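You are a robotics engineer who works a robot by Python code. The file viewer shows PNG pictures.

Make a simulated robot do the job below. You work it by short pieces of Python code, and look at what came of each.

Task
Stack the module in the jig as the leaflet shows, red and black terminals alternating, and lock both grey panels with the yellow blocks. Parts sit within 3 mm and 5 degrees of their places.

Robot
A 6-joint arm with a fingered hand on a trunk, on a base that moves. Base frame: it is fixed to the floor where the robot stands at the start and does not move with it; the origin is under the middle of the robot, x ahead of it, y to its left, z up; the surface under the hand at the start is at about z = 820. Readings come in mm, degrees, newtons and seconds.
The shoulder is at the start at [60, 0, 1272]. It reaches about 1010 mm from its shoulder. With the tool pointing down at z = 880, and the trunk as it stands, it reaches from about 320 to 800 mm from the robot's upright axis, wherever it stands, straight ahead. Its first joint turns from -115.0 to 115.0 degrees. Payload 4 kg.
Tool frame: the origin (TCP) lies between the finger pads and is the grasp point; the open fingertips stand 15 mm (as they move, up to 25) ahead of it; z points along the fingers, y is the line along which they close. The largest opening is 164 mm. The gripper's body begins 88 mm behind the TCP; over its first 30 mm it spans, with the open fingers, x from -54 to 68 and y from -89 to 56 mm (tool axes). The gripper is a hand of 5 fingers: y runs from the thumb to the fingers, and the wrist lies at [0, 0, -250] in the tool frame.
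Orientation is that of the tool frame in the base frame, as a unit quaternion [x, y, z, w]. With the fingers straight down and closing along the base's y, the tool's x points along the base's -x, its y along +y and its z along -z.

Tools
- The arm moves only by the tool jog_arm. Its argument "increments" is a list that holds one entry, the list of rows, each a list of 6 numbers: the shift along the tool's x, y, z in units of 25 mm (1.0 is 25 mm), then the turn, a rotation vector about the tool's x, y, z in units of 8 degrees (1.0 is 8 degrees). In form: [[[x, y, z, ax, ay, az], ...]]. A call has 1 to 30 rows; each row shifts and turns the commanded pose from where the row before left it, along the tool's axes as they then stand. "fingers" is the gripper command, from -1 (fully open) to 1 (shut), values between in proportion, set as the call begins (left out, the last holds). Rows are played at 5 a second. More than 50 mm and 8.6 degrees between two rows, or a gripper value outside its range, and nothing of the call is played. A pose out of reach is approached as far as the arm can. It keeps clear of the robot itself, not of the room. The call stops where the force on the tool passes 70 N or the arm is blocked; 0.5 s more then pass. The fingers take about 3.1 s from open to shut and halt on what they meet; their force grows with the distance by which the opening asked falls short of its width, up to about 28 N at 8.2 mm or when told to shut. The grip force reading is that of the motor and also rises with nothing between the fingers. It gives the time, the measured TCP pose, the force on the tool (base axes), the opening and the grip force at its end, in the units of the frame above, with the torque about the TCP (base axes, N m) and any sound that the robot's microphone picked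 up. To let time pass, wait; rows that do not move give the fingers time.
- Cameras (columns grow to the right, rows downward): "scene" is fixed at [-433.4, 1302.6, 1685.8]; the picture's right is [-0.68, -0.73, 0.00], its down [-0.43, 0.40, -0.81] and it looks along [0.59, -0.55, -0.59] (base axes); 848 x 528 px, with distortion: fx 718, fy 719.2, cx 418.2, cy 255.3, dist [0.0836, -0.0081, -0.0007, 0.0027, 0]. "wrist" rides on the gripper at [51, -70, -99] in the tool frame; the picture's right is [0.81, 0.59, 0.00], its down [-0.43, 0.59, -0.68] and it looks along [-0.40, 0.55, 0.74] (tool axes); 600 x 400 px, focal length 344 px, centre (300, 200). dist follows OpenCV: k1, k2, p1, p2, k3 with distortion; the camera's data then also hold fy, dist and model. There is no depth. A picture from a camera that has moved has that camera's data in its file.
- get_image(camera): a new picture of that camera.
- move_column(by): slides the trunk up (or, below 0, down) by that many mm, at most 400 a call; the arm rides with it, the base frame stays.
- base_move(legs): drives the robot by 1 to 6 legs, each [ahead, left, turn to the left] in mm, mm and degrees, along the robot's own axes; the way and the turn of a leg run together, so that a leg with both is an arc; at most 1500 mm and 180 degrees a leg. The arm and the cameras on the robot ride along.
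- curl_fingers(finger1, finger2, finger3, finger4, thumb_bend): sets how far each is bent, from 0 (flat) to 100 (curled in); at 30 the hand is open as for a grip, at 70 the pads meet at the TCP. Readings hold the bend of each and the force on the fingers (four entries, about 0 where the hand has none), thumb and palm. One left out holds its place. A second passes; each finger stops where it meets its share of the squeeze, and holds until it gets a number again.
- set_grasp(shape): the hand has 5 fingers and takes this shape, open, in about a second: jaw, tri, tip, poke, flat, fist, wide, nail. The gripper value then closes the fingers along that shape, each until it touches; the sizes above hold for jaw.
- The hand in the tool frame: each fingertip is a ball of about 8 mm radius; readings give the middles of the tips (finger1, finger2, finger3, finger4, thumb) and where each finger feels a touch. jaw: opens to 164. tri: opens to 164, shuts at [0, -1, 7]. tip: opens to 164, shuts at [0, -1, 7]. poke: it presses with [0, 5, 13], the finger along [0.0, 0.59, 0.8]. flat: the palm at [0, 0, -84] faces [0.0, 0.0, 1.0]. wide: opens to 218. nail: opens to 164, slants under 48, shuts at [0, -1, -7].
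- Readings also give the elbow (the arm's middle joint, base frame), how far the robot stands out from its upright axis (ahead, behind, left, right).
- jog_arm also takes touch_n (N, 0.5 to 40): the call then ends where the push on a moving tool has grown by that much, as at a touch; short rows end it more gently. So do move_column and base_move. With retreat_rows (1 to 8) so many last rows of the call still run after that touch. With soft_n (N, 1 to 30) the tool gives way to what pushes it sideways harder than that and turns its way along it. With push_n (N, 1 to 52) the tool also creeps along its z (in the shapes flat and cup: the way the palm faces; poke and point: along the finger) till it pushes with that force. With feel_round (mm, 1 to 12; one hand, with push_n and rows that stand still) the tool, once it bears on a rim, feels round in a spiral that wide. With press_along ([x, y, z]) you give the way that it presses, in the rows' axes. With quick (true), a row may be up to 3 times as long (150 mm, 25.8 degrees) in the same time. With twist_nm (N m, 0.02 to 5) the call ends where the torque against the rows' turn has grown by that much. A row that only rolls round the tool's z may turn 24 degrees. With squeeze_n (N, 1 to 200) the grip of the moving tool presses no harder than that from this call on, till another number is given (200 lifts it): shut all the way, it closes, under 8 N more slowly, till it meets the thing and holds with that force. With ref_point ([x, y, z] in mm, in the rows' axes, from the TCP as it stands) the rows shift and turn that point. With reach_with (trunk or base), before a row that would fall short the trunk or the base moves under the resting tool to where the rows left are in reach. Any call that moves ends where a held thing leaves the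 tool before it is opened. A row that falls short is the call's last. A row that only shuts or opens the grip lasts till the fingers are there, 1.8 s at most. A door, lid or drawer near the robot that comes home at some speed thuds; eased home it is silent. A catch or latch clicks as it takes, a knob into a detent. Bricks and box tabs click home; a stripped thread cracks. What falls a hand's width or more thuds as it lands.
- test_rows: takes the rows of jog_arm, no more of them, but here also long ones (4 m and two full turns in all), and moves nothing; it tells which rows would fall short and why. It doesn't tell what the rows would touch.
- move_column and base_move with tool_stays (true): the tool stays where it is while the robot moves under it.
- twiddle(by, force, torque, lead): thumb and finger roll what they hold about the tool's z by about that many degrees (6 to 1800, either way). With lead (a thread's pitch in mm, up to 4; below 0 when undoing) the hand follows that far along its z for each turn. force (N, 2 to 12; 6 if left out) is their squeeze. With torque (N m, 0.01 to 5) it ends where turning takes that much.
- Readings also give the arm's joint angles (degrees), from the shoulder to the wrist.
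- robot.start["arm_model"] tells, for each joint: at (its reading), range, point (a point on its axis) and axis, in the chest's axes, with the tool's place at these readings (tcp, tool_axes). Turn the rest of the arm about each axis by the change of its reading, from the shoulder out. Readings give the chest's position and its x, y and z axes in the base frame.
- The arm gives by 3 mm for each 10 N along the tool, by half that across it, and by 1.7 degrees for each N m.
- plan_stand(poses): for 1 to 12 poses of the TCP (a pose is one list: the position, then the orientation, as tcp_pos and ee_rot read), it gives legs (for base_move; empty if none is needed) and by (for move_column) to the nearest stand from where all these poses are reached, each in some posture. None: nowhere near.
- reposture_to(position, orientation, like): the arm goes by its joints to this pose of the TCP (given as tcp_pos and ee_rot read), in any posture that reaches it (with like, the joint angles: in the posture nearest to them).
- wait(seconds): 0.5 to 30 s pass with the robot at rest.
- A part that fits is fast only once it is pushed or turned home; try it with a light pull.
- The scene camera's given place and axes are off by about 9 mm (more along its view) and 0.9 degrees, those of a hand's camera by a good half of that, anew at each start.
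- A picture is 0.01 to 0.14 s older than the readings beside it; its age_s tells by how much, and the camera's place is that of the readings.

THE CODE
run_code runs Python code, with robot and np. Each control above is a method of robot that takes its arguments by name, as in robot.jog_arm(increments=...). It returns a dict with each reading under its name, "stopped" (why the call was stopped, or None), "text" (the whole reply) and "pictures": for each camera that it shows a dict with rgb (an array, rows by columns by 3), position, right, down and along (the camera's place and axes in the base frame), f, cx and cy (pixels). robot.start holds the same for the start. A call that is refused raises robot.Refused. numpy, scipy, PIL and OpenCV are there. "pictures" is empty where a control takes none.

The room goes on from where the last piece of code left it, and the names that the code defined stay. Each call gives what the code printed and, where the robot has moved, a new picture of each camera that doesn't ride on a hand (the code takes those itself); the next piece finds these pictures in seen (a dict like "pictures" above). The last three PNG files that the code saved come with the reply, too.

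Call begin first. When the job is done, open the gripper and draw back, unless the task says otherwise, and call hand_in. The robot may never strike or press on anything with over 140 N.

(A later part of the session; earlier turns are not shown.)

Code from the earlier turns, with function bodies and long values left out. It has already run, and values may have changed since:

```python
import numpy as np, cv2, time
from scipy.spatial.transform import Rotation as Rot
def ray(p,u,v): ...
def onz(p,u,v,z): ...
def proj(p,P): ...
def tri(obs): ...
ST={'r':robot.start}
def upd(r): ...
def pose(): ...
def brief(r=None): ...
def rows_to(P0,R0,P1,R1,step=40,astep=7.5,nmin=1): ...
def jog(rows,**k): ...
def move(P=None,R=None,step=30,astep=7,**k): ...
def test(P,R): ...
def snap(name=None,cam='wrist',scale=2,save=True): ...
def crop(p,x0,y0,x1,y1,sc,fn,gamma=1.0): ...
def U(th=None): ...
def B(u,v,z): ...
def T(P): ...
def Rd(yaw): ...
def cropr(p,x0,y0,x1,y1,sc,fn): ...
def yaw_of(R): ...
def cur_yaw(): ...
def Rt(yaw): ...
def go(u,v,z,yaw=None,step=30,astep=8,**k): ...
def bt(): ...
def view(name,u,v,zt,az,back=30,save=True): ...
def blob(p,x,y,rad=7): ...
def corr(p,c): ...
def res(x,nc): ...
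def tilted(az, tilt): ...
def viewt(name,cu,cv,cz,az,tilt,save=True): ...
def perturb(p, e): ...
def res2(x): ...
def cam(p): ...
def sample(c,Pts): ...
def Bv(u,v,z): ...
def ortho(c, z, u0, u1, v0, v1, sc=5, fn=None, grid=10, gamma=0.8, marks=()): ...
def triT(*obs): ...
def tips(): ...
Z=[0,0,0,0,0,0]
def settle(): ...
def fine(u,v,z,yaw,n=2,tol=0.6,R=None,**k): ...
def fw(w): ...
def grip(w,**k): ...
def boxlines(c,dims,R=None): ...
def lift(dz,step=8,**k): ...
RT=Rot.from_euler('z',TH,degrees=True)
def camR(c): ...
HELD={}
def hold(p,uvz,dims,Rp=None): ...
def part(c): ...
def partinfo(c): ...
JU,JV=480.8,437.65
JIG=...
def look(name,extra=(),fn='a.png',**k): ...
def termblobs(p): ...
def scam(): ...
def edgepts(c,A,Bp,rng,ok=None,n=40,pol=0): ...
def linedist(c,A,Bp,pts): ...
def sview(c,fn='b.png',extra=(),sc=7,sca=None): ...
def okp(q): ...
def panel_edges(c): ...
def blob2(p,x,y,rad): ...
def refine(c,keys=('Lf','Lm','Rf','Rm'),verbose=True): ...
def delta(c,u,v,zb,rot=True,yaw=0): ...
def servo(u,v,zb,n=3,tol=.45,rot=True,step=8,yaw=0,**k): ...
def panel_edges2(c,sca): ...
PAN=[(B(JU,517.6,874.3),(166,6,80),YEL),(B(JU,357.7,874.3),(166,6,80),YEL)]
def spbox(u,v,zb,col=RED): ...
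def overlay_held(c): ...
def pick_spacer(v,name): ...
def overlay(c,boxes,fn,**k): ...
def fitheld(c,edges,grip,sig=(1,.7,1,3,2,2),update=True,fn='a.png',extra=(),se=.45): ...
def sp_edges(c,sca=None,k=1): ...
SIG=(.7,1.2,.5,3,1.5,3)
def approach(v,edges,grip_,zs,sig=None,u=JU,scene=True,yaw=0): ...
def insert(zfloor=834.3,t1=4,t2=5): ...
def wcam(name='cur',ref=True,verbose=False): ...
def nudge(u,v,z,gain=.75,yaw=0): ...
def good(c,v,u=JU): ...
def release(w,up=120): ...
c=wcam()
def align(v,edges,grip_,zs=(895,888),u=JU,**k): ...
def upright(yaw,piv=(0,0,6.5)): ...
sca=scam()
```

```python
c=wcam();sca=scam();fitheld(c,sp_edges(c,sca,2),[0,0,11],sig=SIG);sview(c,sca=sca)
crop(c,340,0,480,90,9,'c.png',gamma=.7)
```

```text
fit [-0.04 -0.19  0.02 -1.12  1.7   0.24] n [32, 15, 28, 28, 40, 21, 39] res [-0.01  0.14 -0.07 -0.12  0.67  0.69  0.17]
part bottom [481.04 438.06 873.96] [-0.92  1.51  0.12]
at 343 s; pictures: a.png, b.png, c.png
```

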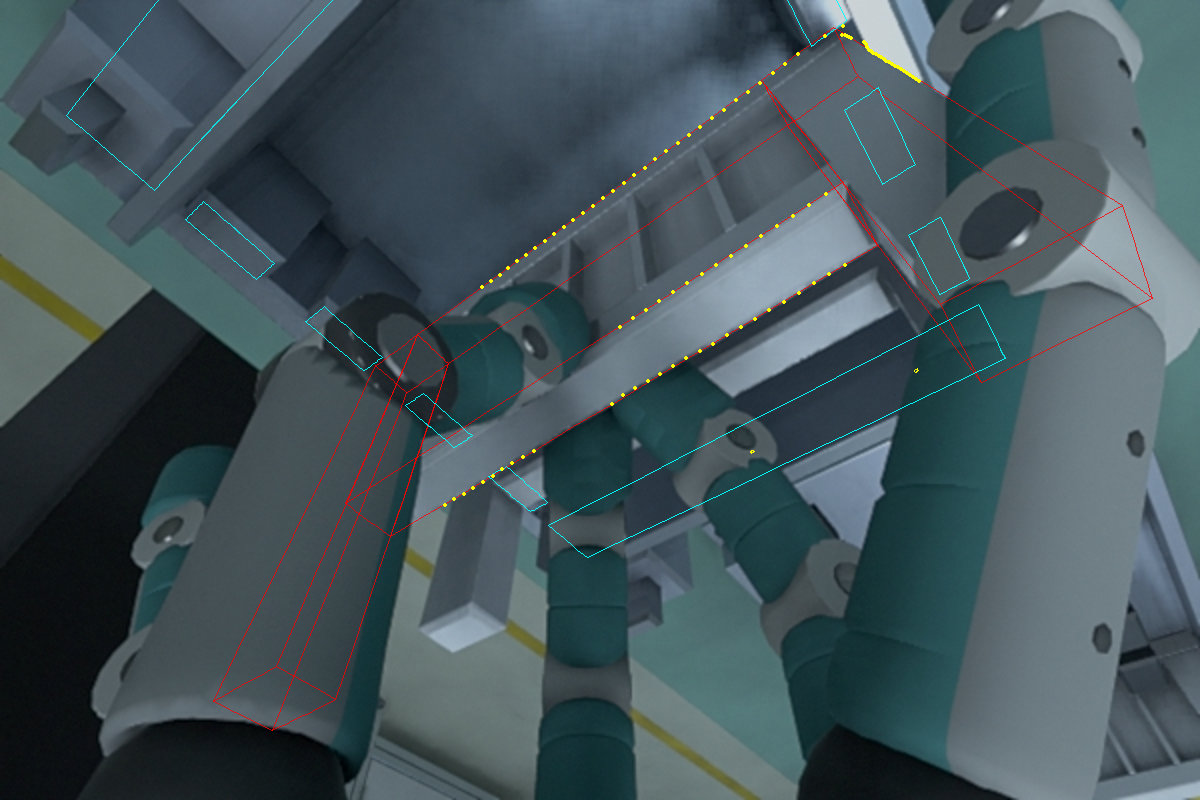

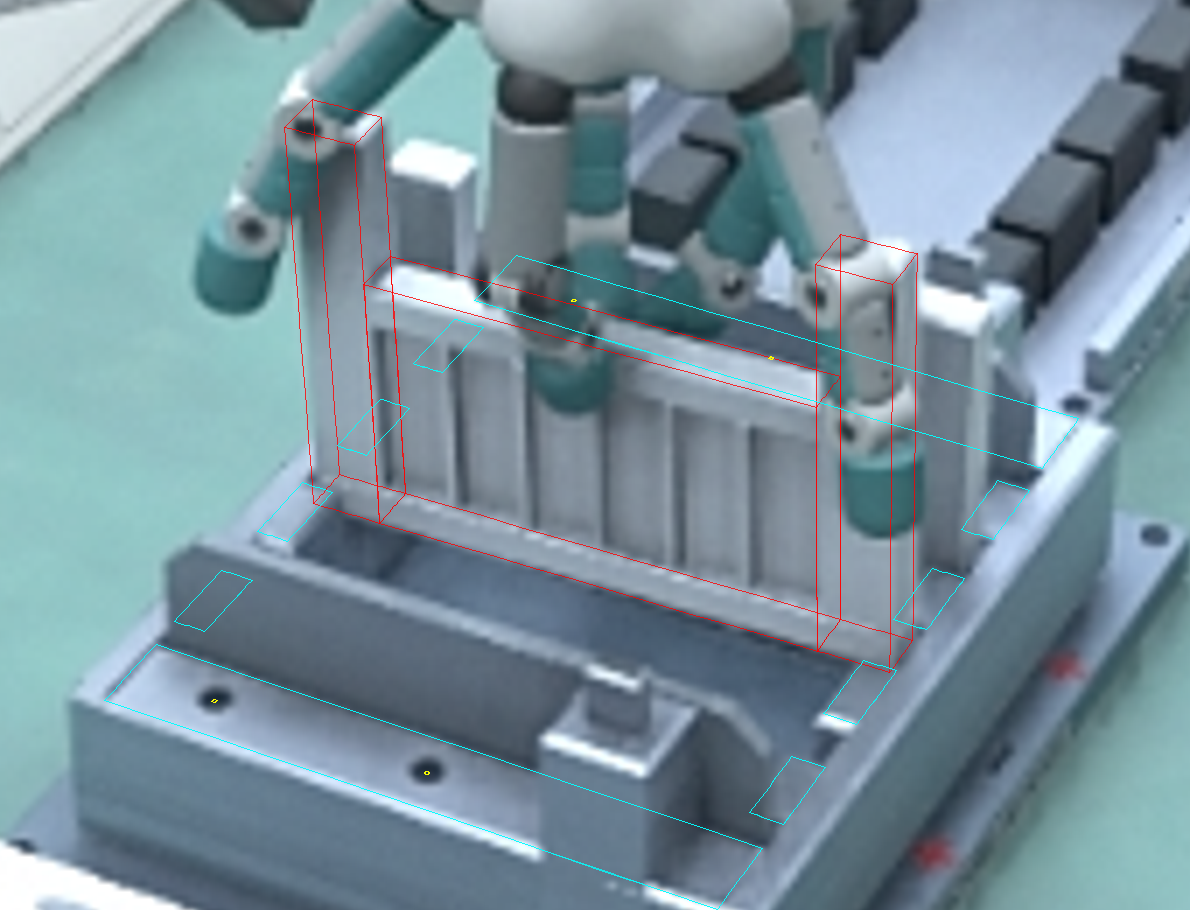

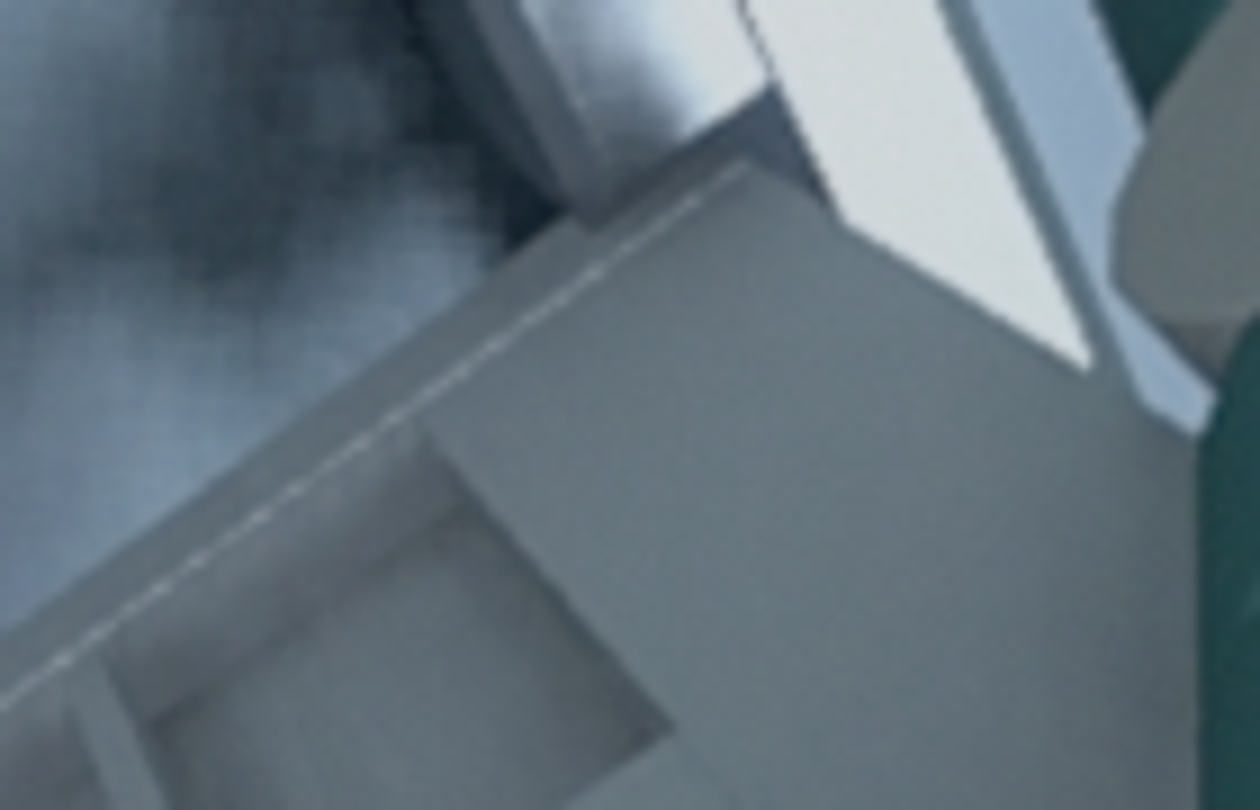

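```python
r=jog(rows_to(*delta(c,481.0,437.6,874.5),step=1,astep=.5)+[Z],touch_n=5);settle();bt()
c=wcam();fitheld(c,sp_edges(c,scam(),1.5),[0,0,11],sig=SIG)
r=lift(-16,step=1.5,touch_n=5);bt();settle();bt()
c=wcam();fitheld(c,sp_edges(c,None,1.5),[0,0,11],sig=SIG);sview(c)
```

```text
t 345.1 stop None uvz [480.11 431.4  950.3 ] yaw -181.50 tilt [2.61 4.76] Fuvz [4.22 0.24 3.08] Tq [-0.02  0.01 -0.03] w 13.0 gf 14.3 ff [0.0, 9.3, 7.3, 0.1, 16.8, 0.1] 
fit [ 0.16 -0.32  0.02  0.92  0.05  0.24] n [32, 15, 28, 29, 39, 30, 40] res [ 0.01  0.09 -0.05 -0.1   0.    0.28  0.1 ]
part bottom [480.16 436.93 874.71] [0.84 0.31 0.25]
t 346.6 stop stopped in row 5: the force on the tool changed by as much as was asked; the commanded pose now lies on the row's line, as far along as the tool got uvz [482.3  432.86 948.4 ] yaw -181.74 tilt [2.71 4.62] Fuvz [3.19 0.06 2.  ] Tq [-0.06  0.02  0.01] w 12.5 gf 14.5 ff [0.0, 9.1, 7.3, 0.1, 16.1, 0.1] 
t 347.1 stop None uvz [482.4  432.83 948.3 ] yaw -181.74 tilt [2.71 4.62] Fuvz [ 2.57 -0.22  1.89] Tq [-0.01  0.04 -0.03] w 12.5 gf 14.0 ff [0.0, 9.2, 7.3, 0.0, 16.0, 0.0] 
fit [-0.22  0.06 -0.16 -0.32  1.56 -0.01] n [30, 15, 30, 30] res [ 0.01  0.09 -0.2   0.05]
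part bottom [480.   437.72 872.33] [0.55 1.83 0.05]
at 347 s; pictures: scene, a.png, b.png
```

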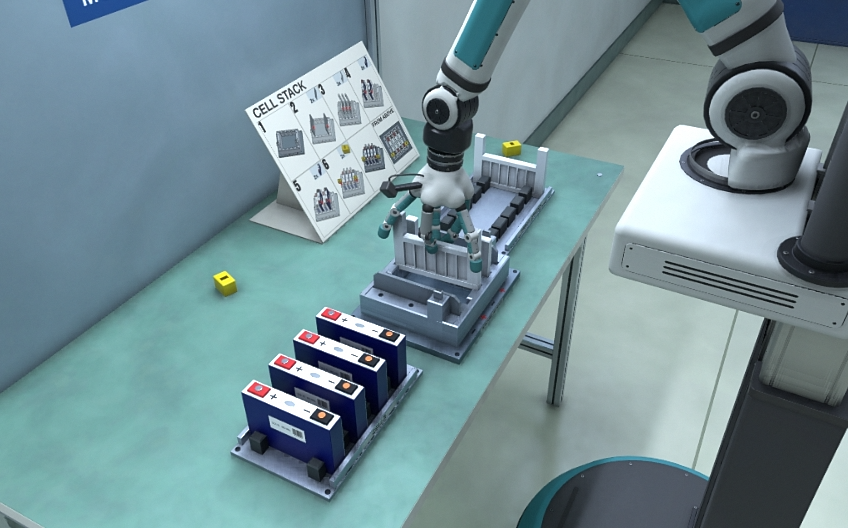

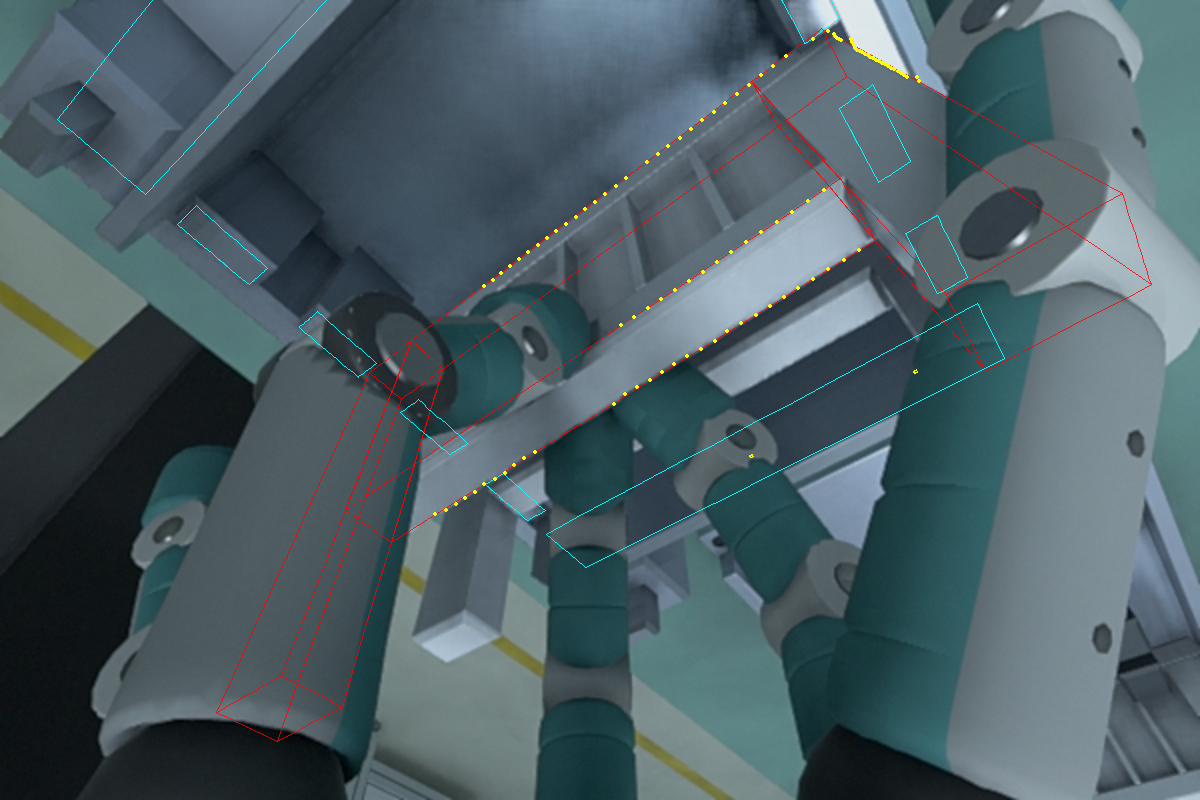

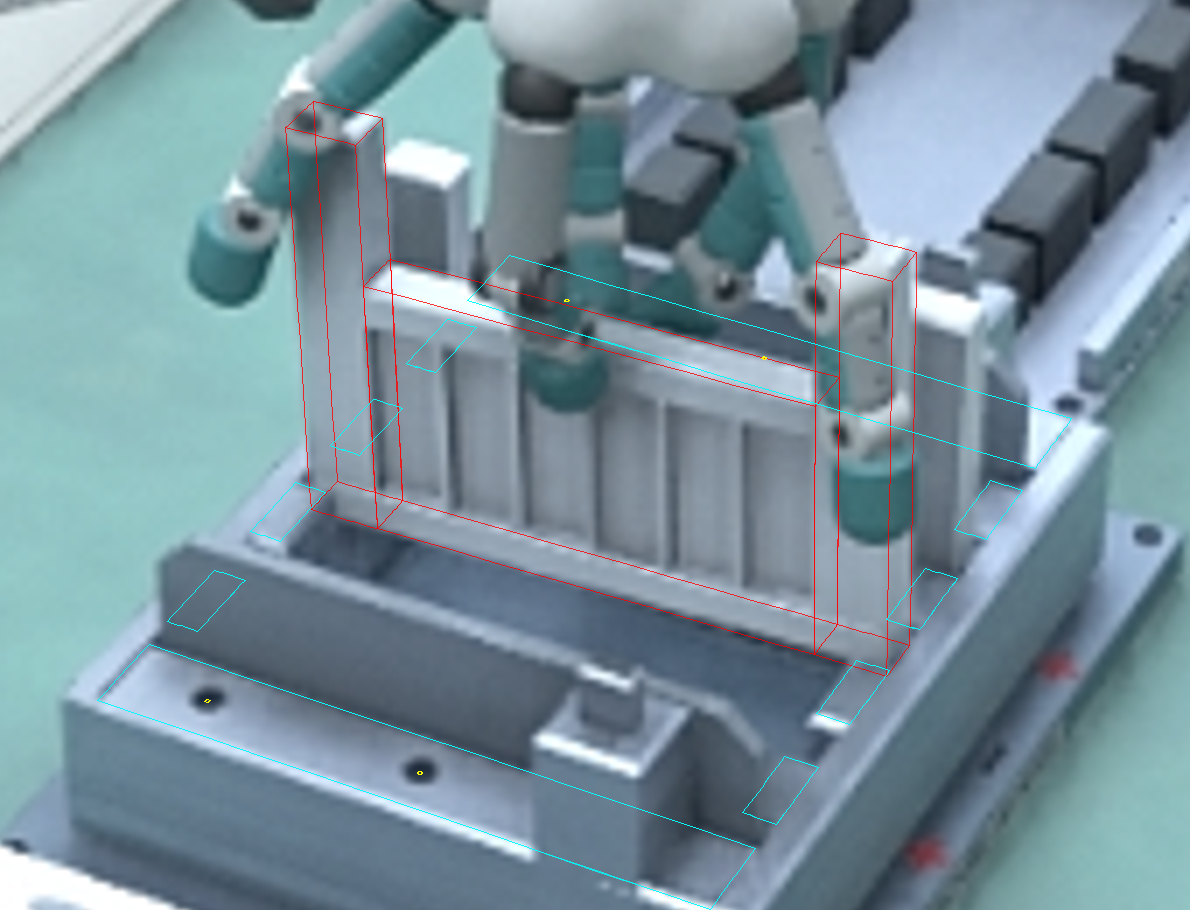

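```python
lift(9,step=2);settle();bt()
c=wcam();fitheld(c,sp_edges(c,scam(),1.5),[0,0,11],sig=SIG)
r=jog(rows_to(*delta(c,481.8,437.6,882),step=1,astep=.5)+[Z],touch_n=4);settle();bt()
c=wcam();fitheld(c,sp_edges(c,scam(),1.5),[0,0,11],sig=SIG)
c=nudge(481.8,437.6,880)
r=lift(-14,step=1.5,touch_n=4);bt();settle();bt()
c=wcam();fitheld(c,sp_edges(c,None,1.5),[0,0,11],sig=SIG);sview(c)
```

```text
t 349.1 stop None uvz [482.07 431.57 956.2 ] yaw -181.63 tilt [2.71 4.62] Fuvz [ 0.02  0.03 -0.7 ] Tq [ 0.02 -0.01  0.  ] w 12.4 gf 13.6 ff [0.1, 9.3, 6.4, 0.0, 15.7, 0.0] 
fit [ 0.22  0.13  0.1   1.58 -2.87 -0.53] n [32, 16, 27, 12, 40, 24, 40] res [ 0.    0.03 -0.05  0.03 -0.22  0.11  0.04]
part bottom [483.59 438.6  880.2 ] [ 2.18 -0.97 -0.44]
t 351.4 stop None uvz [481.22 435.24 959.3 ] yaw -181.24 tilt [1.72 2.48] Fuvz [-0.04 -0.2  -0.69] Tq [-0.01 -0.01  0.  ] w 13.0 gf 14.4 ff [0.0, 9.8, 6.0, 0.1, 15.8, 0.0] 
fit [-0.3  -0.17 -0.18 -0.22 -0.51  0.05] n [33, 15, 29, 30, 40, 25, 40] res [ 0.01 -0.   -0.02 -0.01  0.2   0.4   0.  ]
part bottom [481.6  438.65 882.84] [-0.22 -0.53 -0.05]
nudge None [482.62 438.28 880.22] [-0.08  0.17  0.05]
t 354.5 stop stopped in row 5: the force on the tool changed by as much as was asked; the commanded pose now lies on the row's line, as far along as the tool got uvz [481.57 432.58 952.5 ] yaw -181.26 tilt [1.09 2.83] Fuvz [-2.59  0.15  1.4 ] Tq [ 0.01 -0.06  0.02] w 13.1 gf 13.5 ff [0.0, 9.8, 6.1, 0.1, 16.1, 0.1] 
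t 355.0 stop None uvz [481.79 432.61 952.6 ] yaw -181.26 tilt [1.07 2.72] Fuvz [-2.48 -0.    1.45] Tq [ 0.   -0.02  0.05] w 13.1 gf 13.9 ff [0.0, 9.7, 6.0, 0.0, 16.0, 0.0] 
fit [-0.02 -0.15 -0.2  -0.   -1.    0.21] n [32, 15, 28, 29] res [ 0.    0.1  -0.25  0.03]
part bottom [482.65 437.08 876.56] [-0.02 -0.81  0.29]
at 355 s; pictures: scene, a.png, b.png
```

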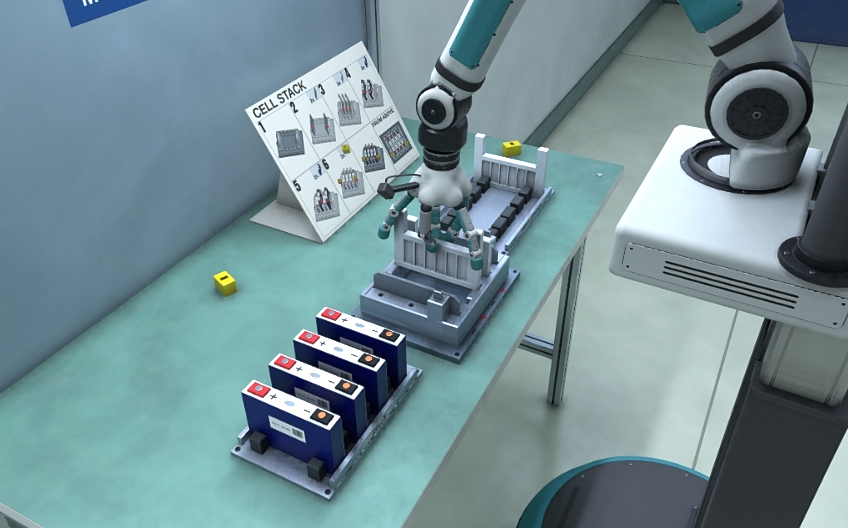

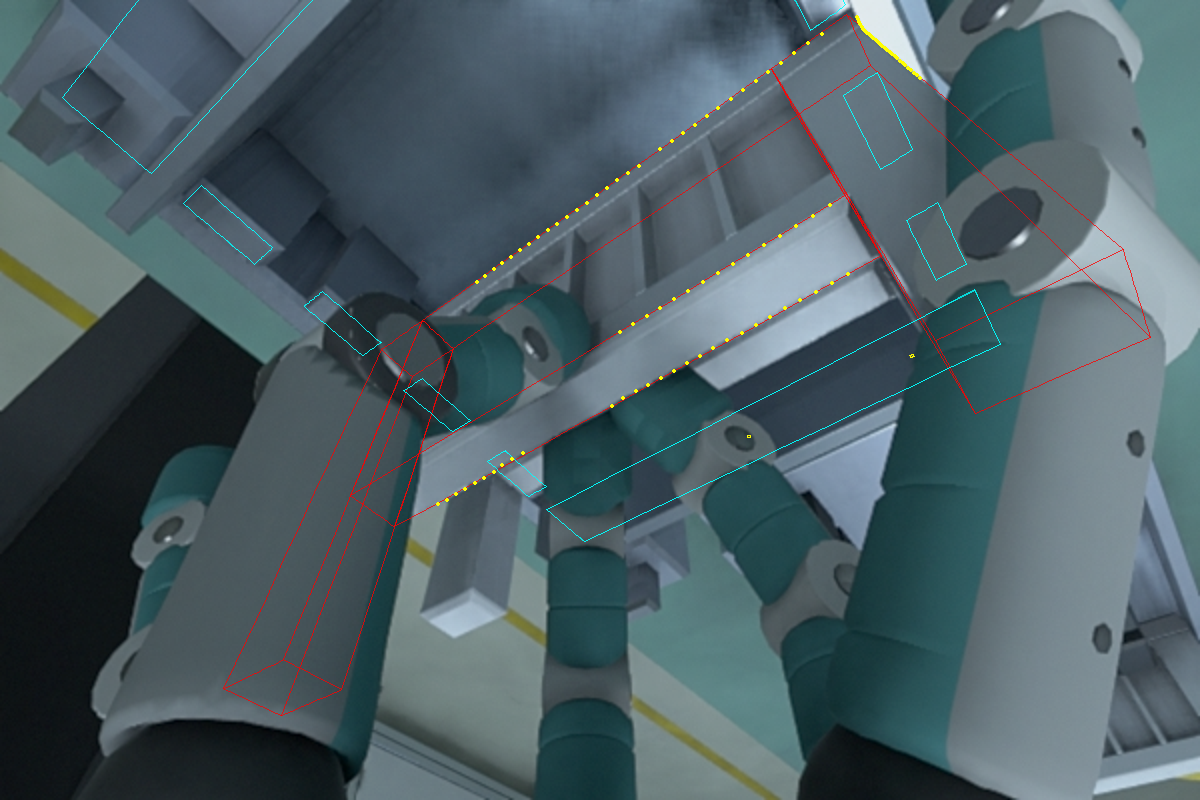

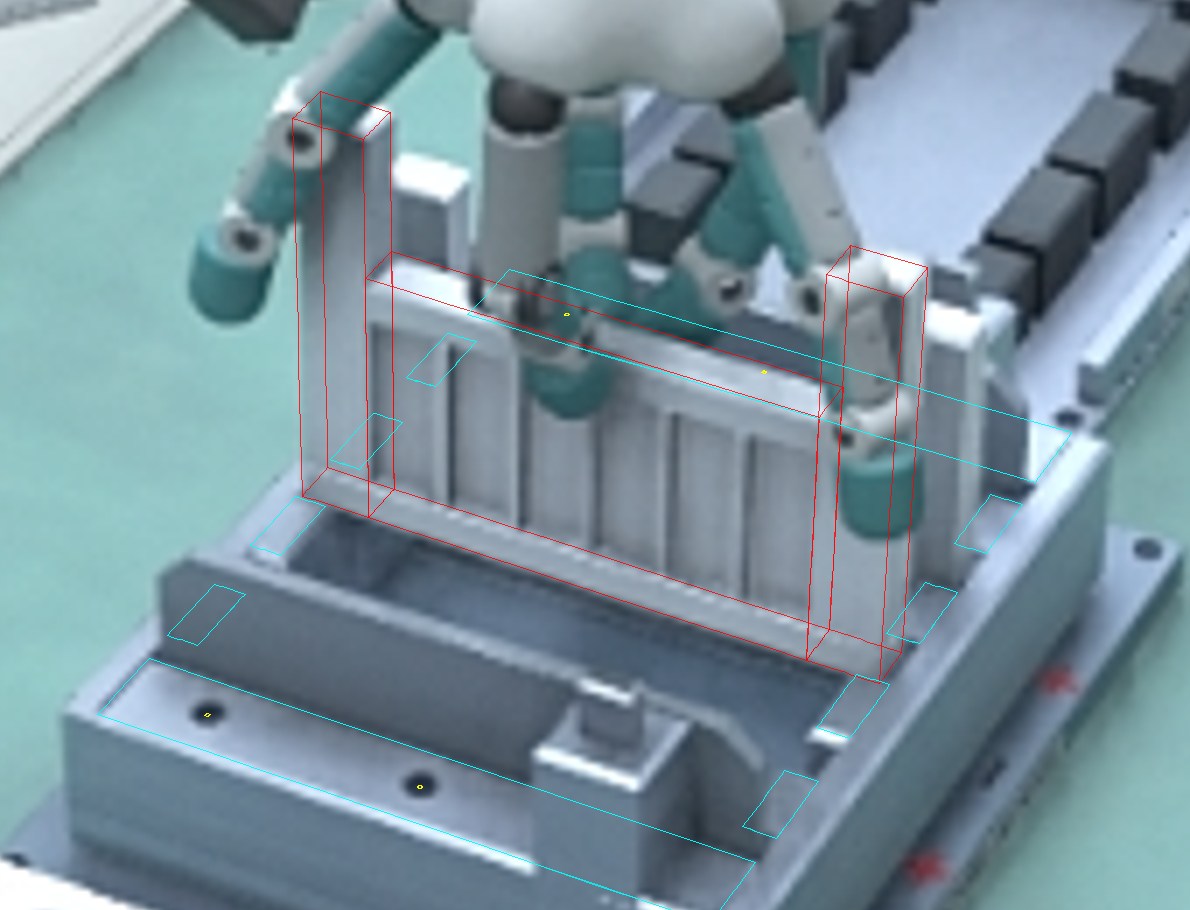

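```python
def shift(du=0,dv=0,dz=0,step=1,**k):
    P,R=pose();return jog(rows_to(P,R,P+B(du,dv,dz),R,step=step),**k)
def Fm():
    settle();return T(np.array(ST['r'].get('mean force',ST['r']['force'])))
def feel_down(zgoal,w0,tries=6,t=4):
    for i in range(tries):
        F=Fm()
        du=np.clip(F[0]*.55,-1.5,1.5) if abs(F[0])>.9 else 0;dv=np.clip(F[1]*.5,-1.2,1.2) if abs(F[1])>.9 else 0
        if du or dv:
            shift(du,dv,0);F=Fm();print(' shifted',du,dv,'F',F)
        zb=partinfo(wcam())[0][2]
        r=lift(zgoal-zb,step=1.5,touch_n=t);settle();bt()
        if not r['stopped']: return True
    return False
print(feel_down(864,.7,tries=3))
c=wcam();fitheld(c,sp_edges(c,None,1.5),[0,0,11],sig=SIG);sview(c)
```

```text
shifted -1.1980638657040523 0 F [-1.37 -0.25  1.09]
t 358.7 stop None uvz [480.56 435.47 951.4 ] yaw -181.26 tilt [1.07 2.72] Fuvz [-2.68 -0.13  1.61] Tq [-0.01 -0.02 -0.01] w 12.3 gf 14.2 ff [0.0, 9.6, 7.1, 0.1, 16.6, 0.0] 
 shifted -1.4961030416212056 0 F [-2.26  0.12  1.21]
t 362.6 stop None uvz [478.53 434.8  948.6 ] yaw -181.26 tilt [1.07 2.72] Fuvz [-3.95 -0.12  2.97] Tq [-0.   -0.04 -0.03] w 12.5 gf 13.9 ff [0.1, 9.8, 6.8, 0.0, 16.7, 0.0] 
 shifted -1.5 0 F [-1.75  0.04  1.44]
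t 366.3 stop None uvz [477.57 434.17 944.9 ] yaw -181.26 tilt [1.07 2.72] Fuvz [-3.82  0.23  2.43] Tq [ 0.03 -0.04 -0.02] w 12.4 gf 14.1 ff [0.0, 10.0, 6.4, 0.0, 16.7, 0.0] 
False
fit [-0.    0.13  0.01 -0.44 -3.1  -0.75] n [33, 15, 27, 2] res [ 0.04 -0.08  0.01]
part bottom [480.69 437.78 868.77] [-0.46 -3.94 -0.57]
at 366 s; pictures: scene, a.png, b.png
```

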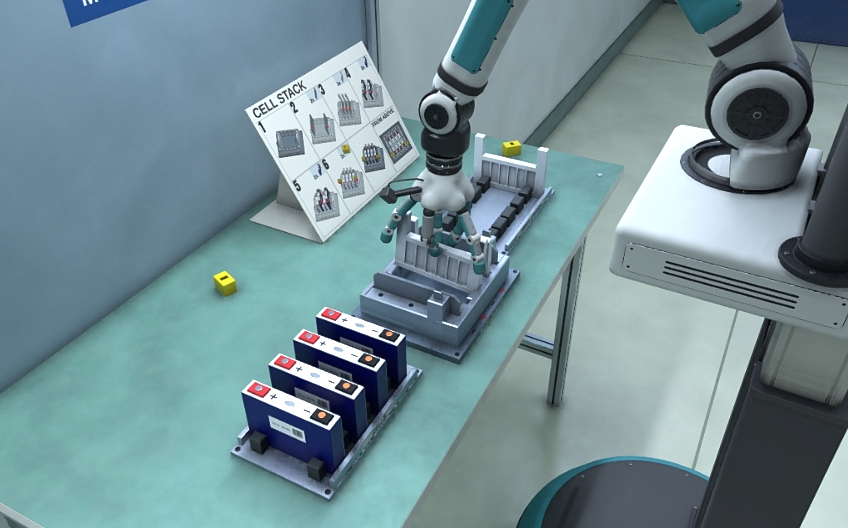

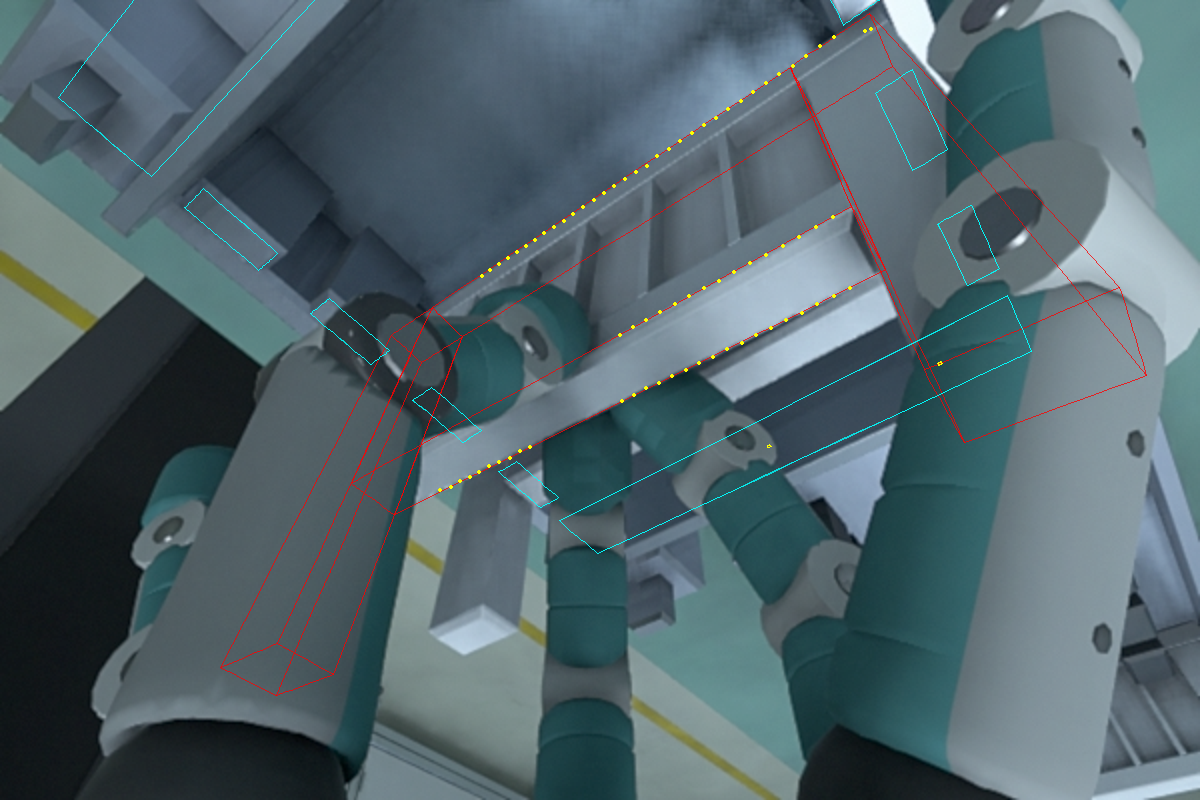

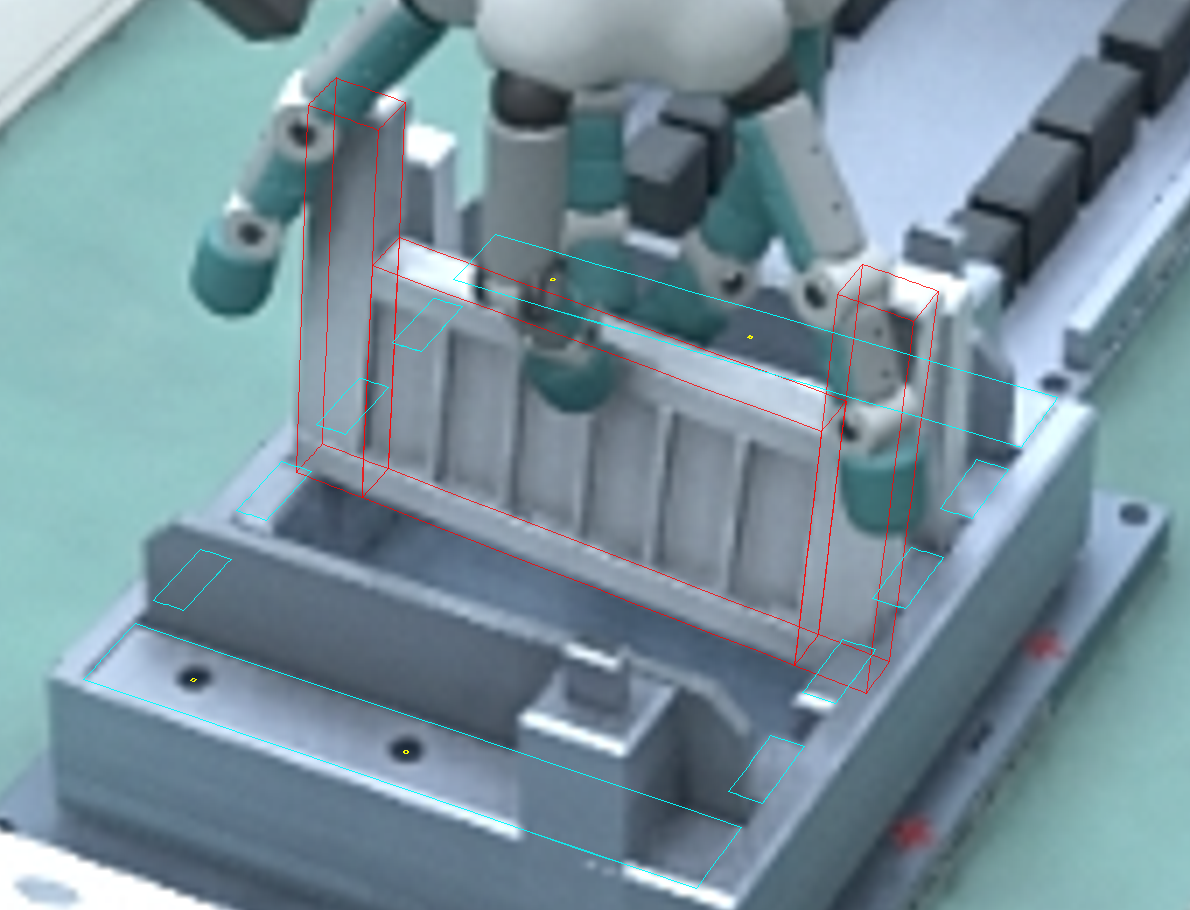

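```python
def delta2(c,u,v,zb,ang):
    P,R=part(c);bot=P+R.apply([0,0,-HELD['dims'][2]/2])
    Rg=RT*Rot.from_rotvec(np.radians(ang))
    if (Rg.inv()*R).apply([1,0,0])[0]<0: Rg=Rg*Rot.from_euler('z',180,degrees=True)
    D=Rg*R.inv();Pt,Rt_=pose();return Pt,Rt_,B(u,v,zb)+D.apply(Pt-bot),D*Rt_
def refit(edges=None,g=[0,0,11],k=2,scene=True):
    edges=edges or sp_edges
    c=wcam();fitheld(c,edges(c,None,k),g,sig=SIG)
    if scene: fitheld(c,edges(c,scam(),1),g,sig=SIG)
    return c
shift(2.5,0,6,step=1.5);settle();bt();c=refit()
shift(0,0,3,step=1.5);settle();bt();c=refit();sview(c)
```

```text
t 368.1 stop None uvz [480.55 434.52 952.6 ] yaw -181.25 tilt [1.2  2.81] Fuvz [-0.49  0.11  0.17] Tq [-0.01  0.    0.  ] w 12.3 gf 14.4 ff [0.0, 8.9, 6.9, 0.1, 15.9, 0.0] 
fit [ 0.07  0.09 -0.23 -0.17  2.4   1.12] n [33, 15, 29, 27] res [ 0.02  0.18 -0.31  0.04]
part bottom [481.37 437.22 875.65] [-0.62 -1.64  0.53]
fit [ 0.11 -0.07 -0.04  0.02  0.13  0.01] n [33, 15, 29, 27, 40, 35, 40] res [-0.01  0.2  -0.37  0.07 -0.31  0.31  0.11]
part bottom [481.32 437.18 875.61] [-0.6  -1.51  0.54]
t 369.4 stop None uvz [480.89 433.98 953.5 ] yaw -181.25 tilt [1.2  2.81] Fuvz [-0.34 -0.04 -0.49] Tq [-0.   -0.01  0.  ] w 12.4 gf 13.6 ff [0.1, 8.3, 7.2, 0.1, 15.4, 0.0] 
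fit [ 0.1  -0.16 -0.17  0.33  1.    0.41] n [33, 15, 25, 27] res [ 0.01  0.08 -0.24  0.01]
part bottom [480.87 437.58 876.66] [-0.3  -0.32  0.87]
fit [-0.05  0.05  0.2  -0.05 -0.03  0.09] n [34, 15, 26, 27, 40, 38, 40] res [-0.11  0.1  -0.24  0.02 -0.2   0.35  0.39]
part bottom [480.85 437.57 876.86] [-0.35 -0.35  0.97]
at 369 s; pictures: scene, a.png, b.png
```

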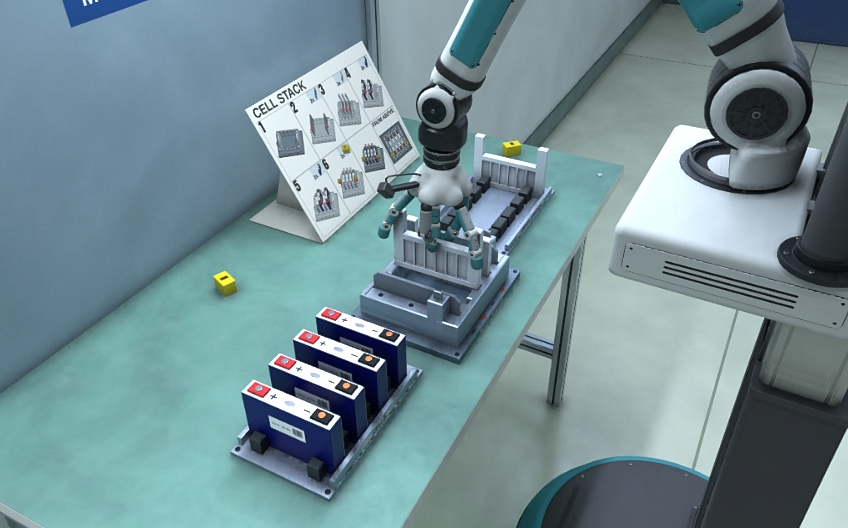

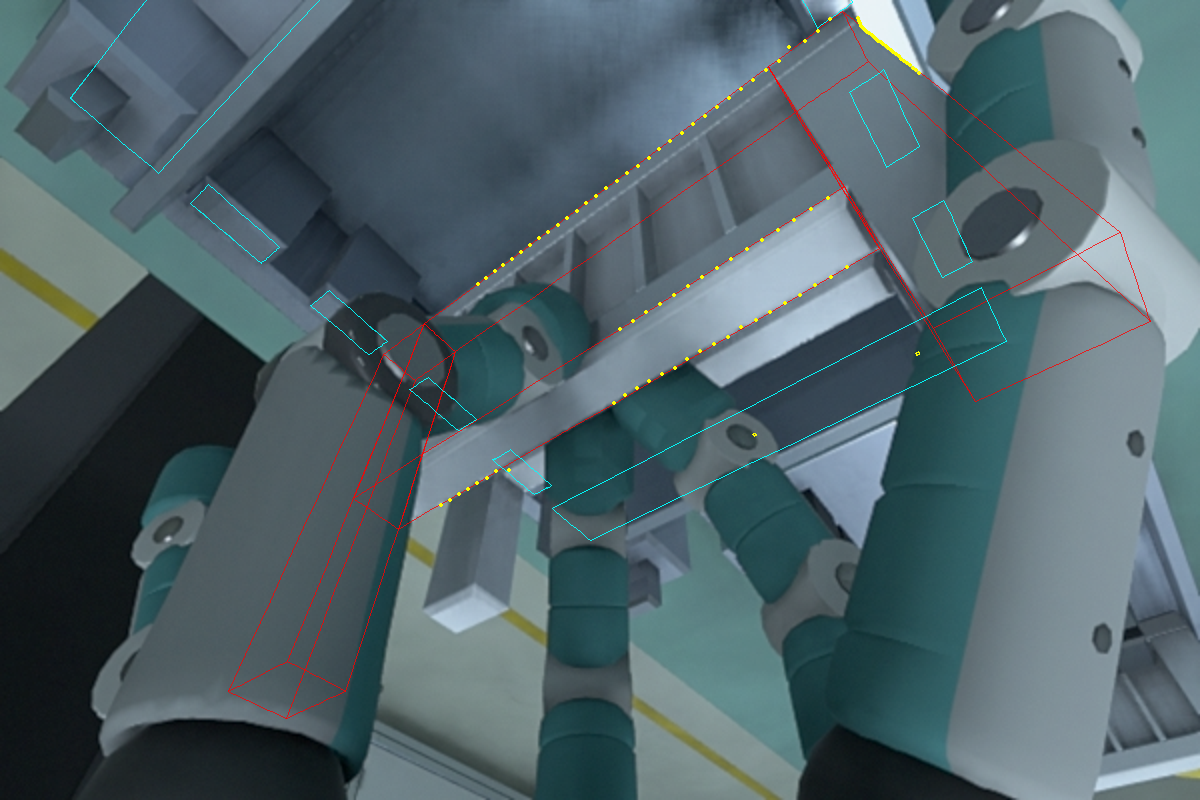

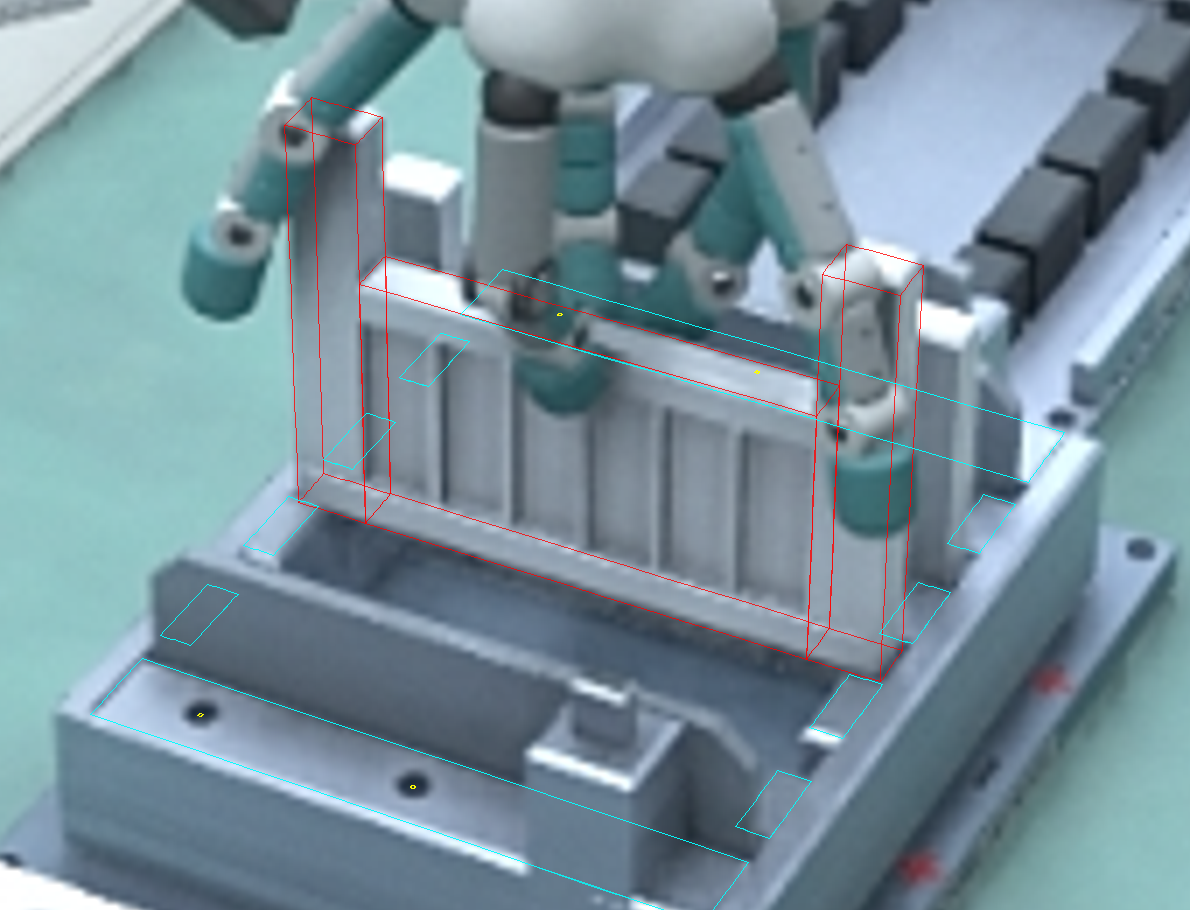

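```python
r=jog(rows_to(*delta2(c,481.5,437.6,876,[0,-2.3,0]),step=1,astep=.4)+[Z],touch_n=3);settle();bt();c=refit(scene=False)
for i in range(4):
    shift(-0.9,0,0);F=Fm();c=refit(scene=False);print(F)
    if F[0]>.55: break
bt()
```

```text
t 371.8 stop None uvz [479.73 432.16 953.3 ] yaw -182.13 tilt [3.09 2.8 ] Fuvz [-0.07 -0.19 -0.72] Tq [ 0.03 -0.01 -0.01] w 11.8 gf 14.1 ff [0.0, 8.2, 6.9, 0.1, 15.2, 0.1] 
fit [-0.03 -0.02 -0.19  0.5   0.87  0.13] n [32, 15, 26, 28] res [ 0.01  0.16 -0.25 -0.01]
part bottom [481.37 437.08 876.97] [ 0.36 -1.53  0.39]
fit [ 0.08 -0.13 -0.13  0.2  -0.67  0.18] n [33, 15, 23, 29] res [ 0.02  0.1  -0.25 -0.01]
part bottom [481.24 437.41 876.45] [ 0.53 -2.23  0.54]
[ 0.59 -0.25 -0.56]
t 373.0 stop None uvz [477.02 433.2  954.  ] yaw -182.00 tilt [2.99 2.94] Fuvz [ 0.59 -0.25 -0.56] Tq [-0.01  0.    0.02] w 12.0 gf 13.8 ff [0.1, 8.8, 6.7, 0.0, 15.5, 0.0]
at 373 s; pictures: scene, a.png
```

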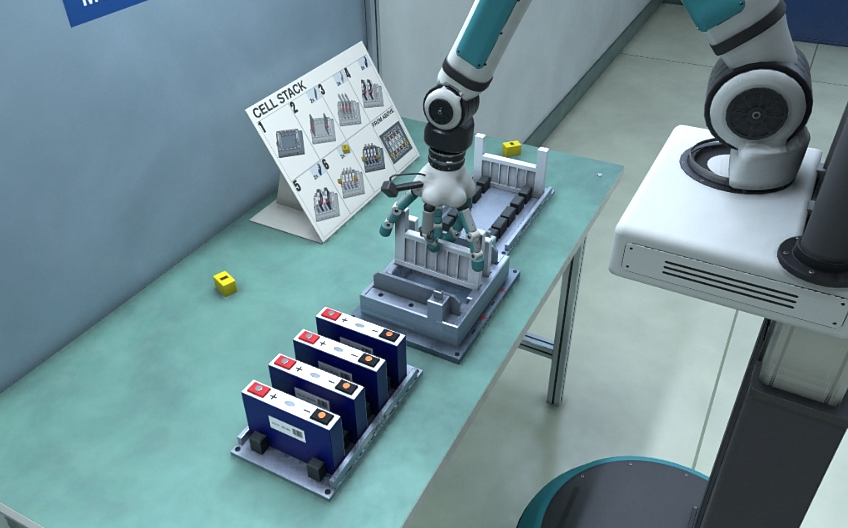

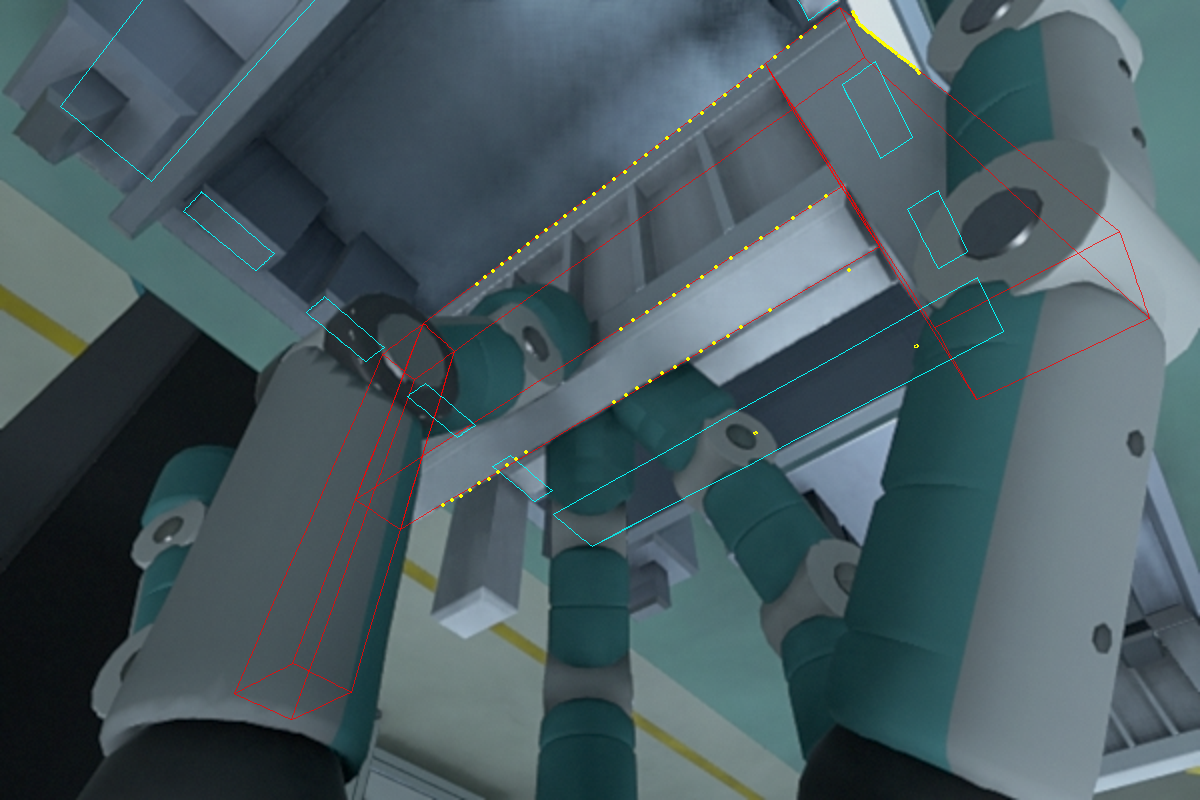

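```python
r=shift(0,0,-9,step=1,touch_n=4);settle();bt();c=refit(scene=False);print(r['stopped'])
```

```text
t 375.9 stop None uvz [477.46 432.62 945.  ] yaw -182.00 tilt [3.11 2.92] Fuvz [ 0.53 -0.17 -0.52] Tq [-0.01 -0.01  0.01] w 12.2 gf 14.0 ff [0.0, 7.9, 7.8, 0.0, 15.6, 0.0] 
fit [-0.22 -0.14  0.02 -0.19 -0.23 -0.46] n [34, 15, 28, 28] res [-0.   -0.    0.09  0.04]
part bottom [480.36 436.53 867.81] [ 0.46 -2.44  0.03]
None
at 376 s; pictures: scene, a.png
```

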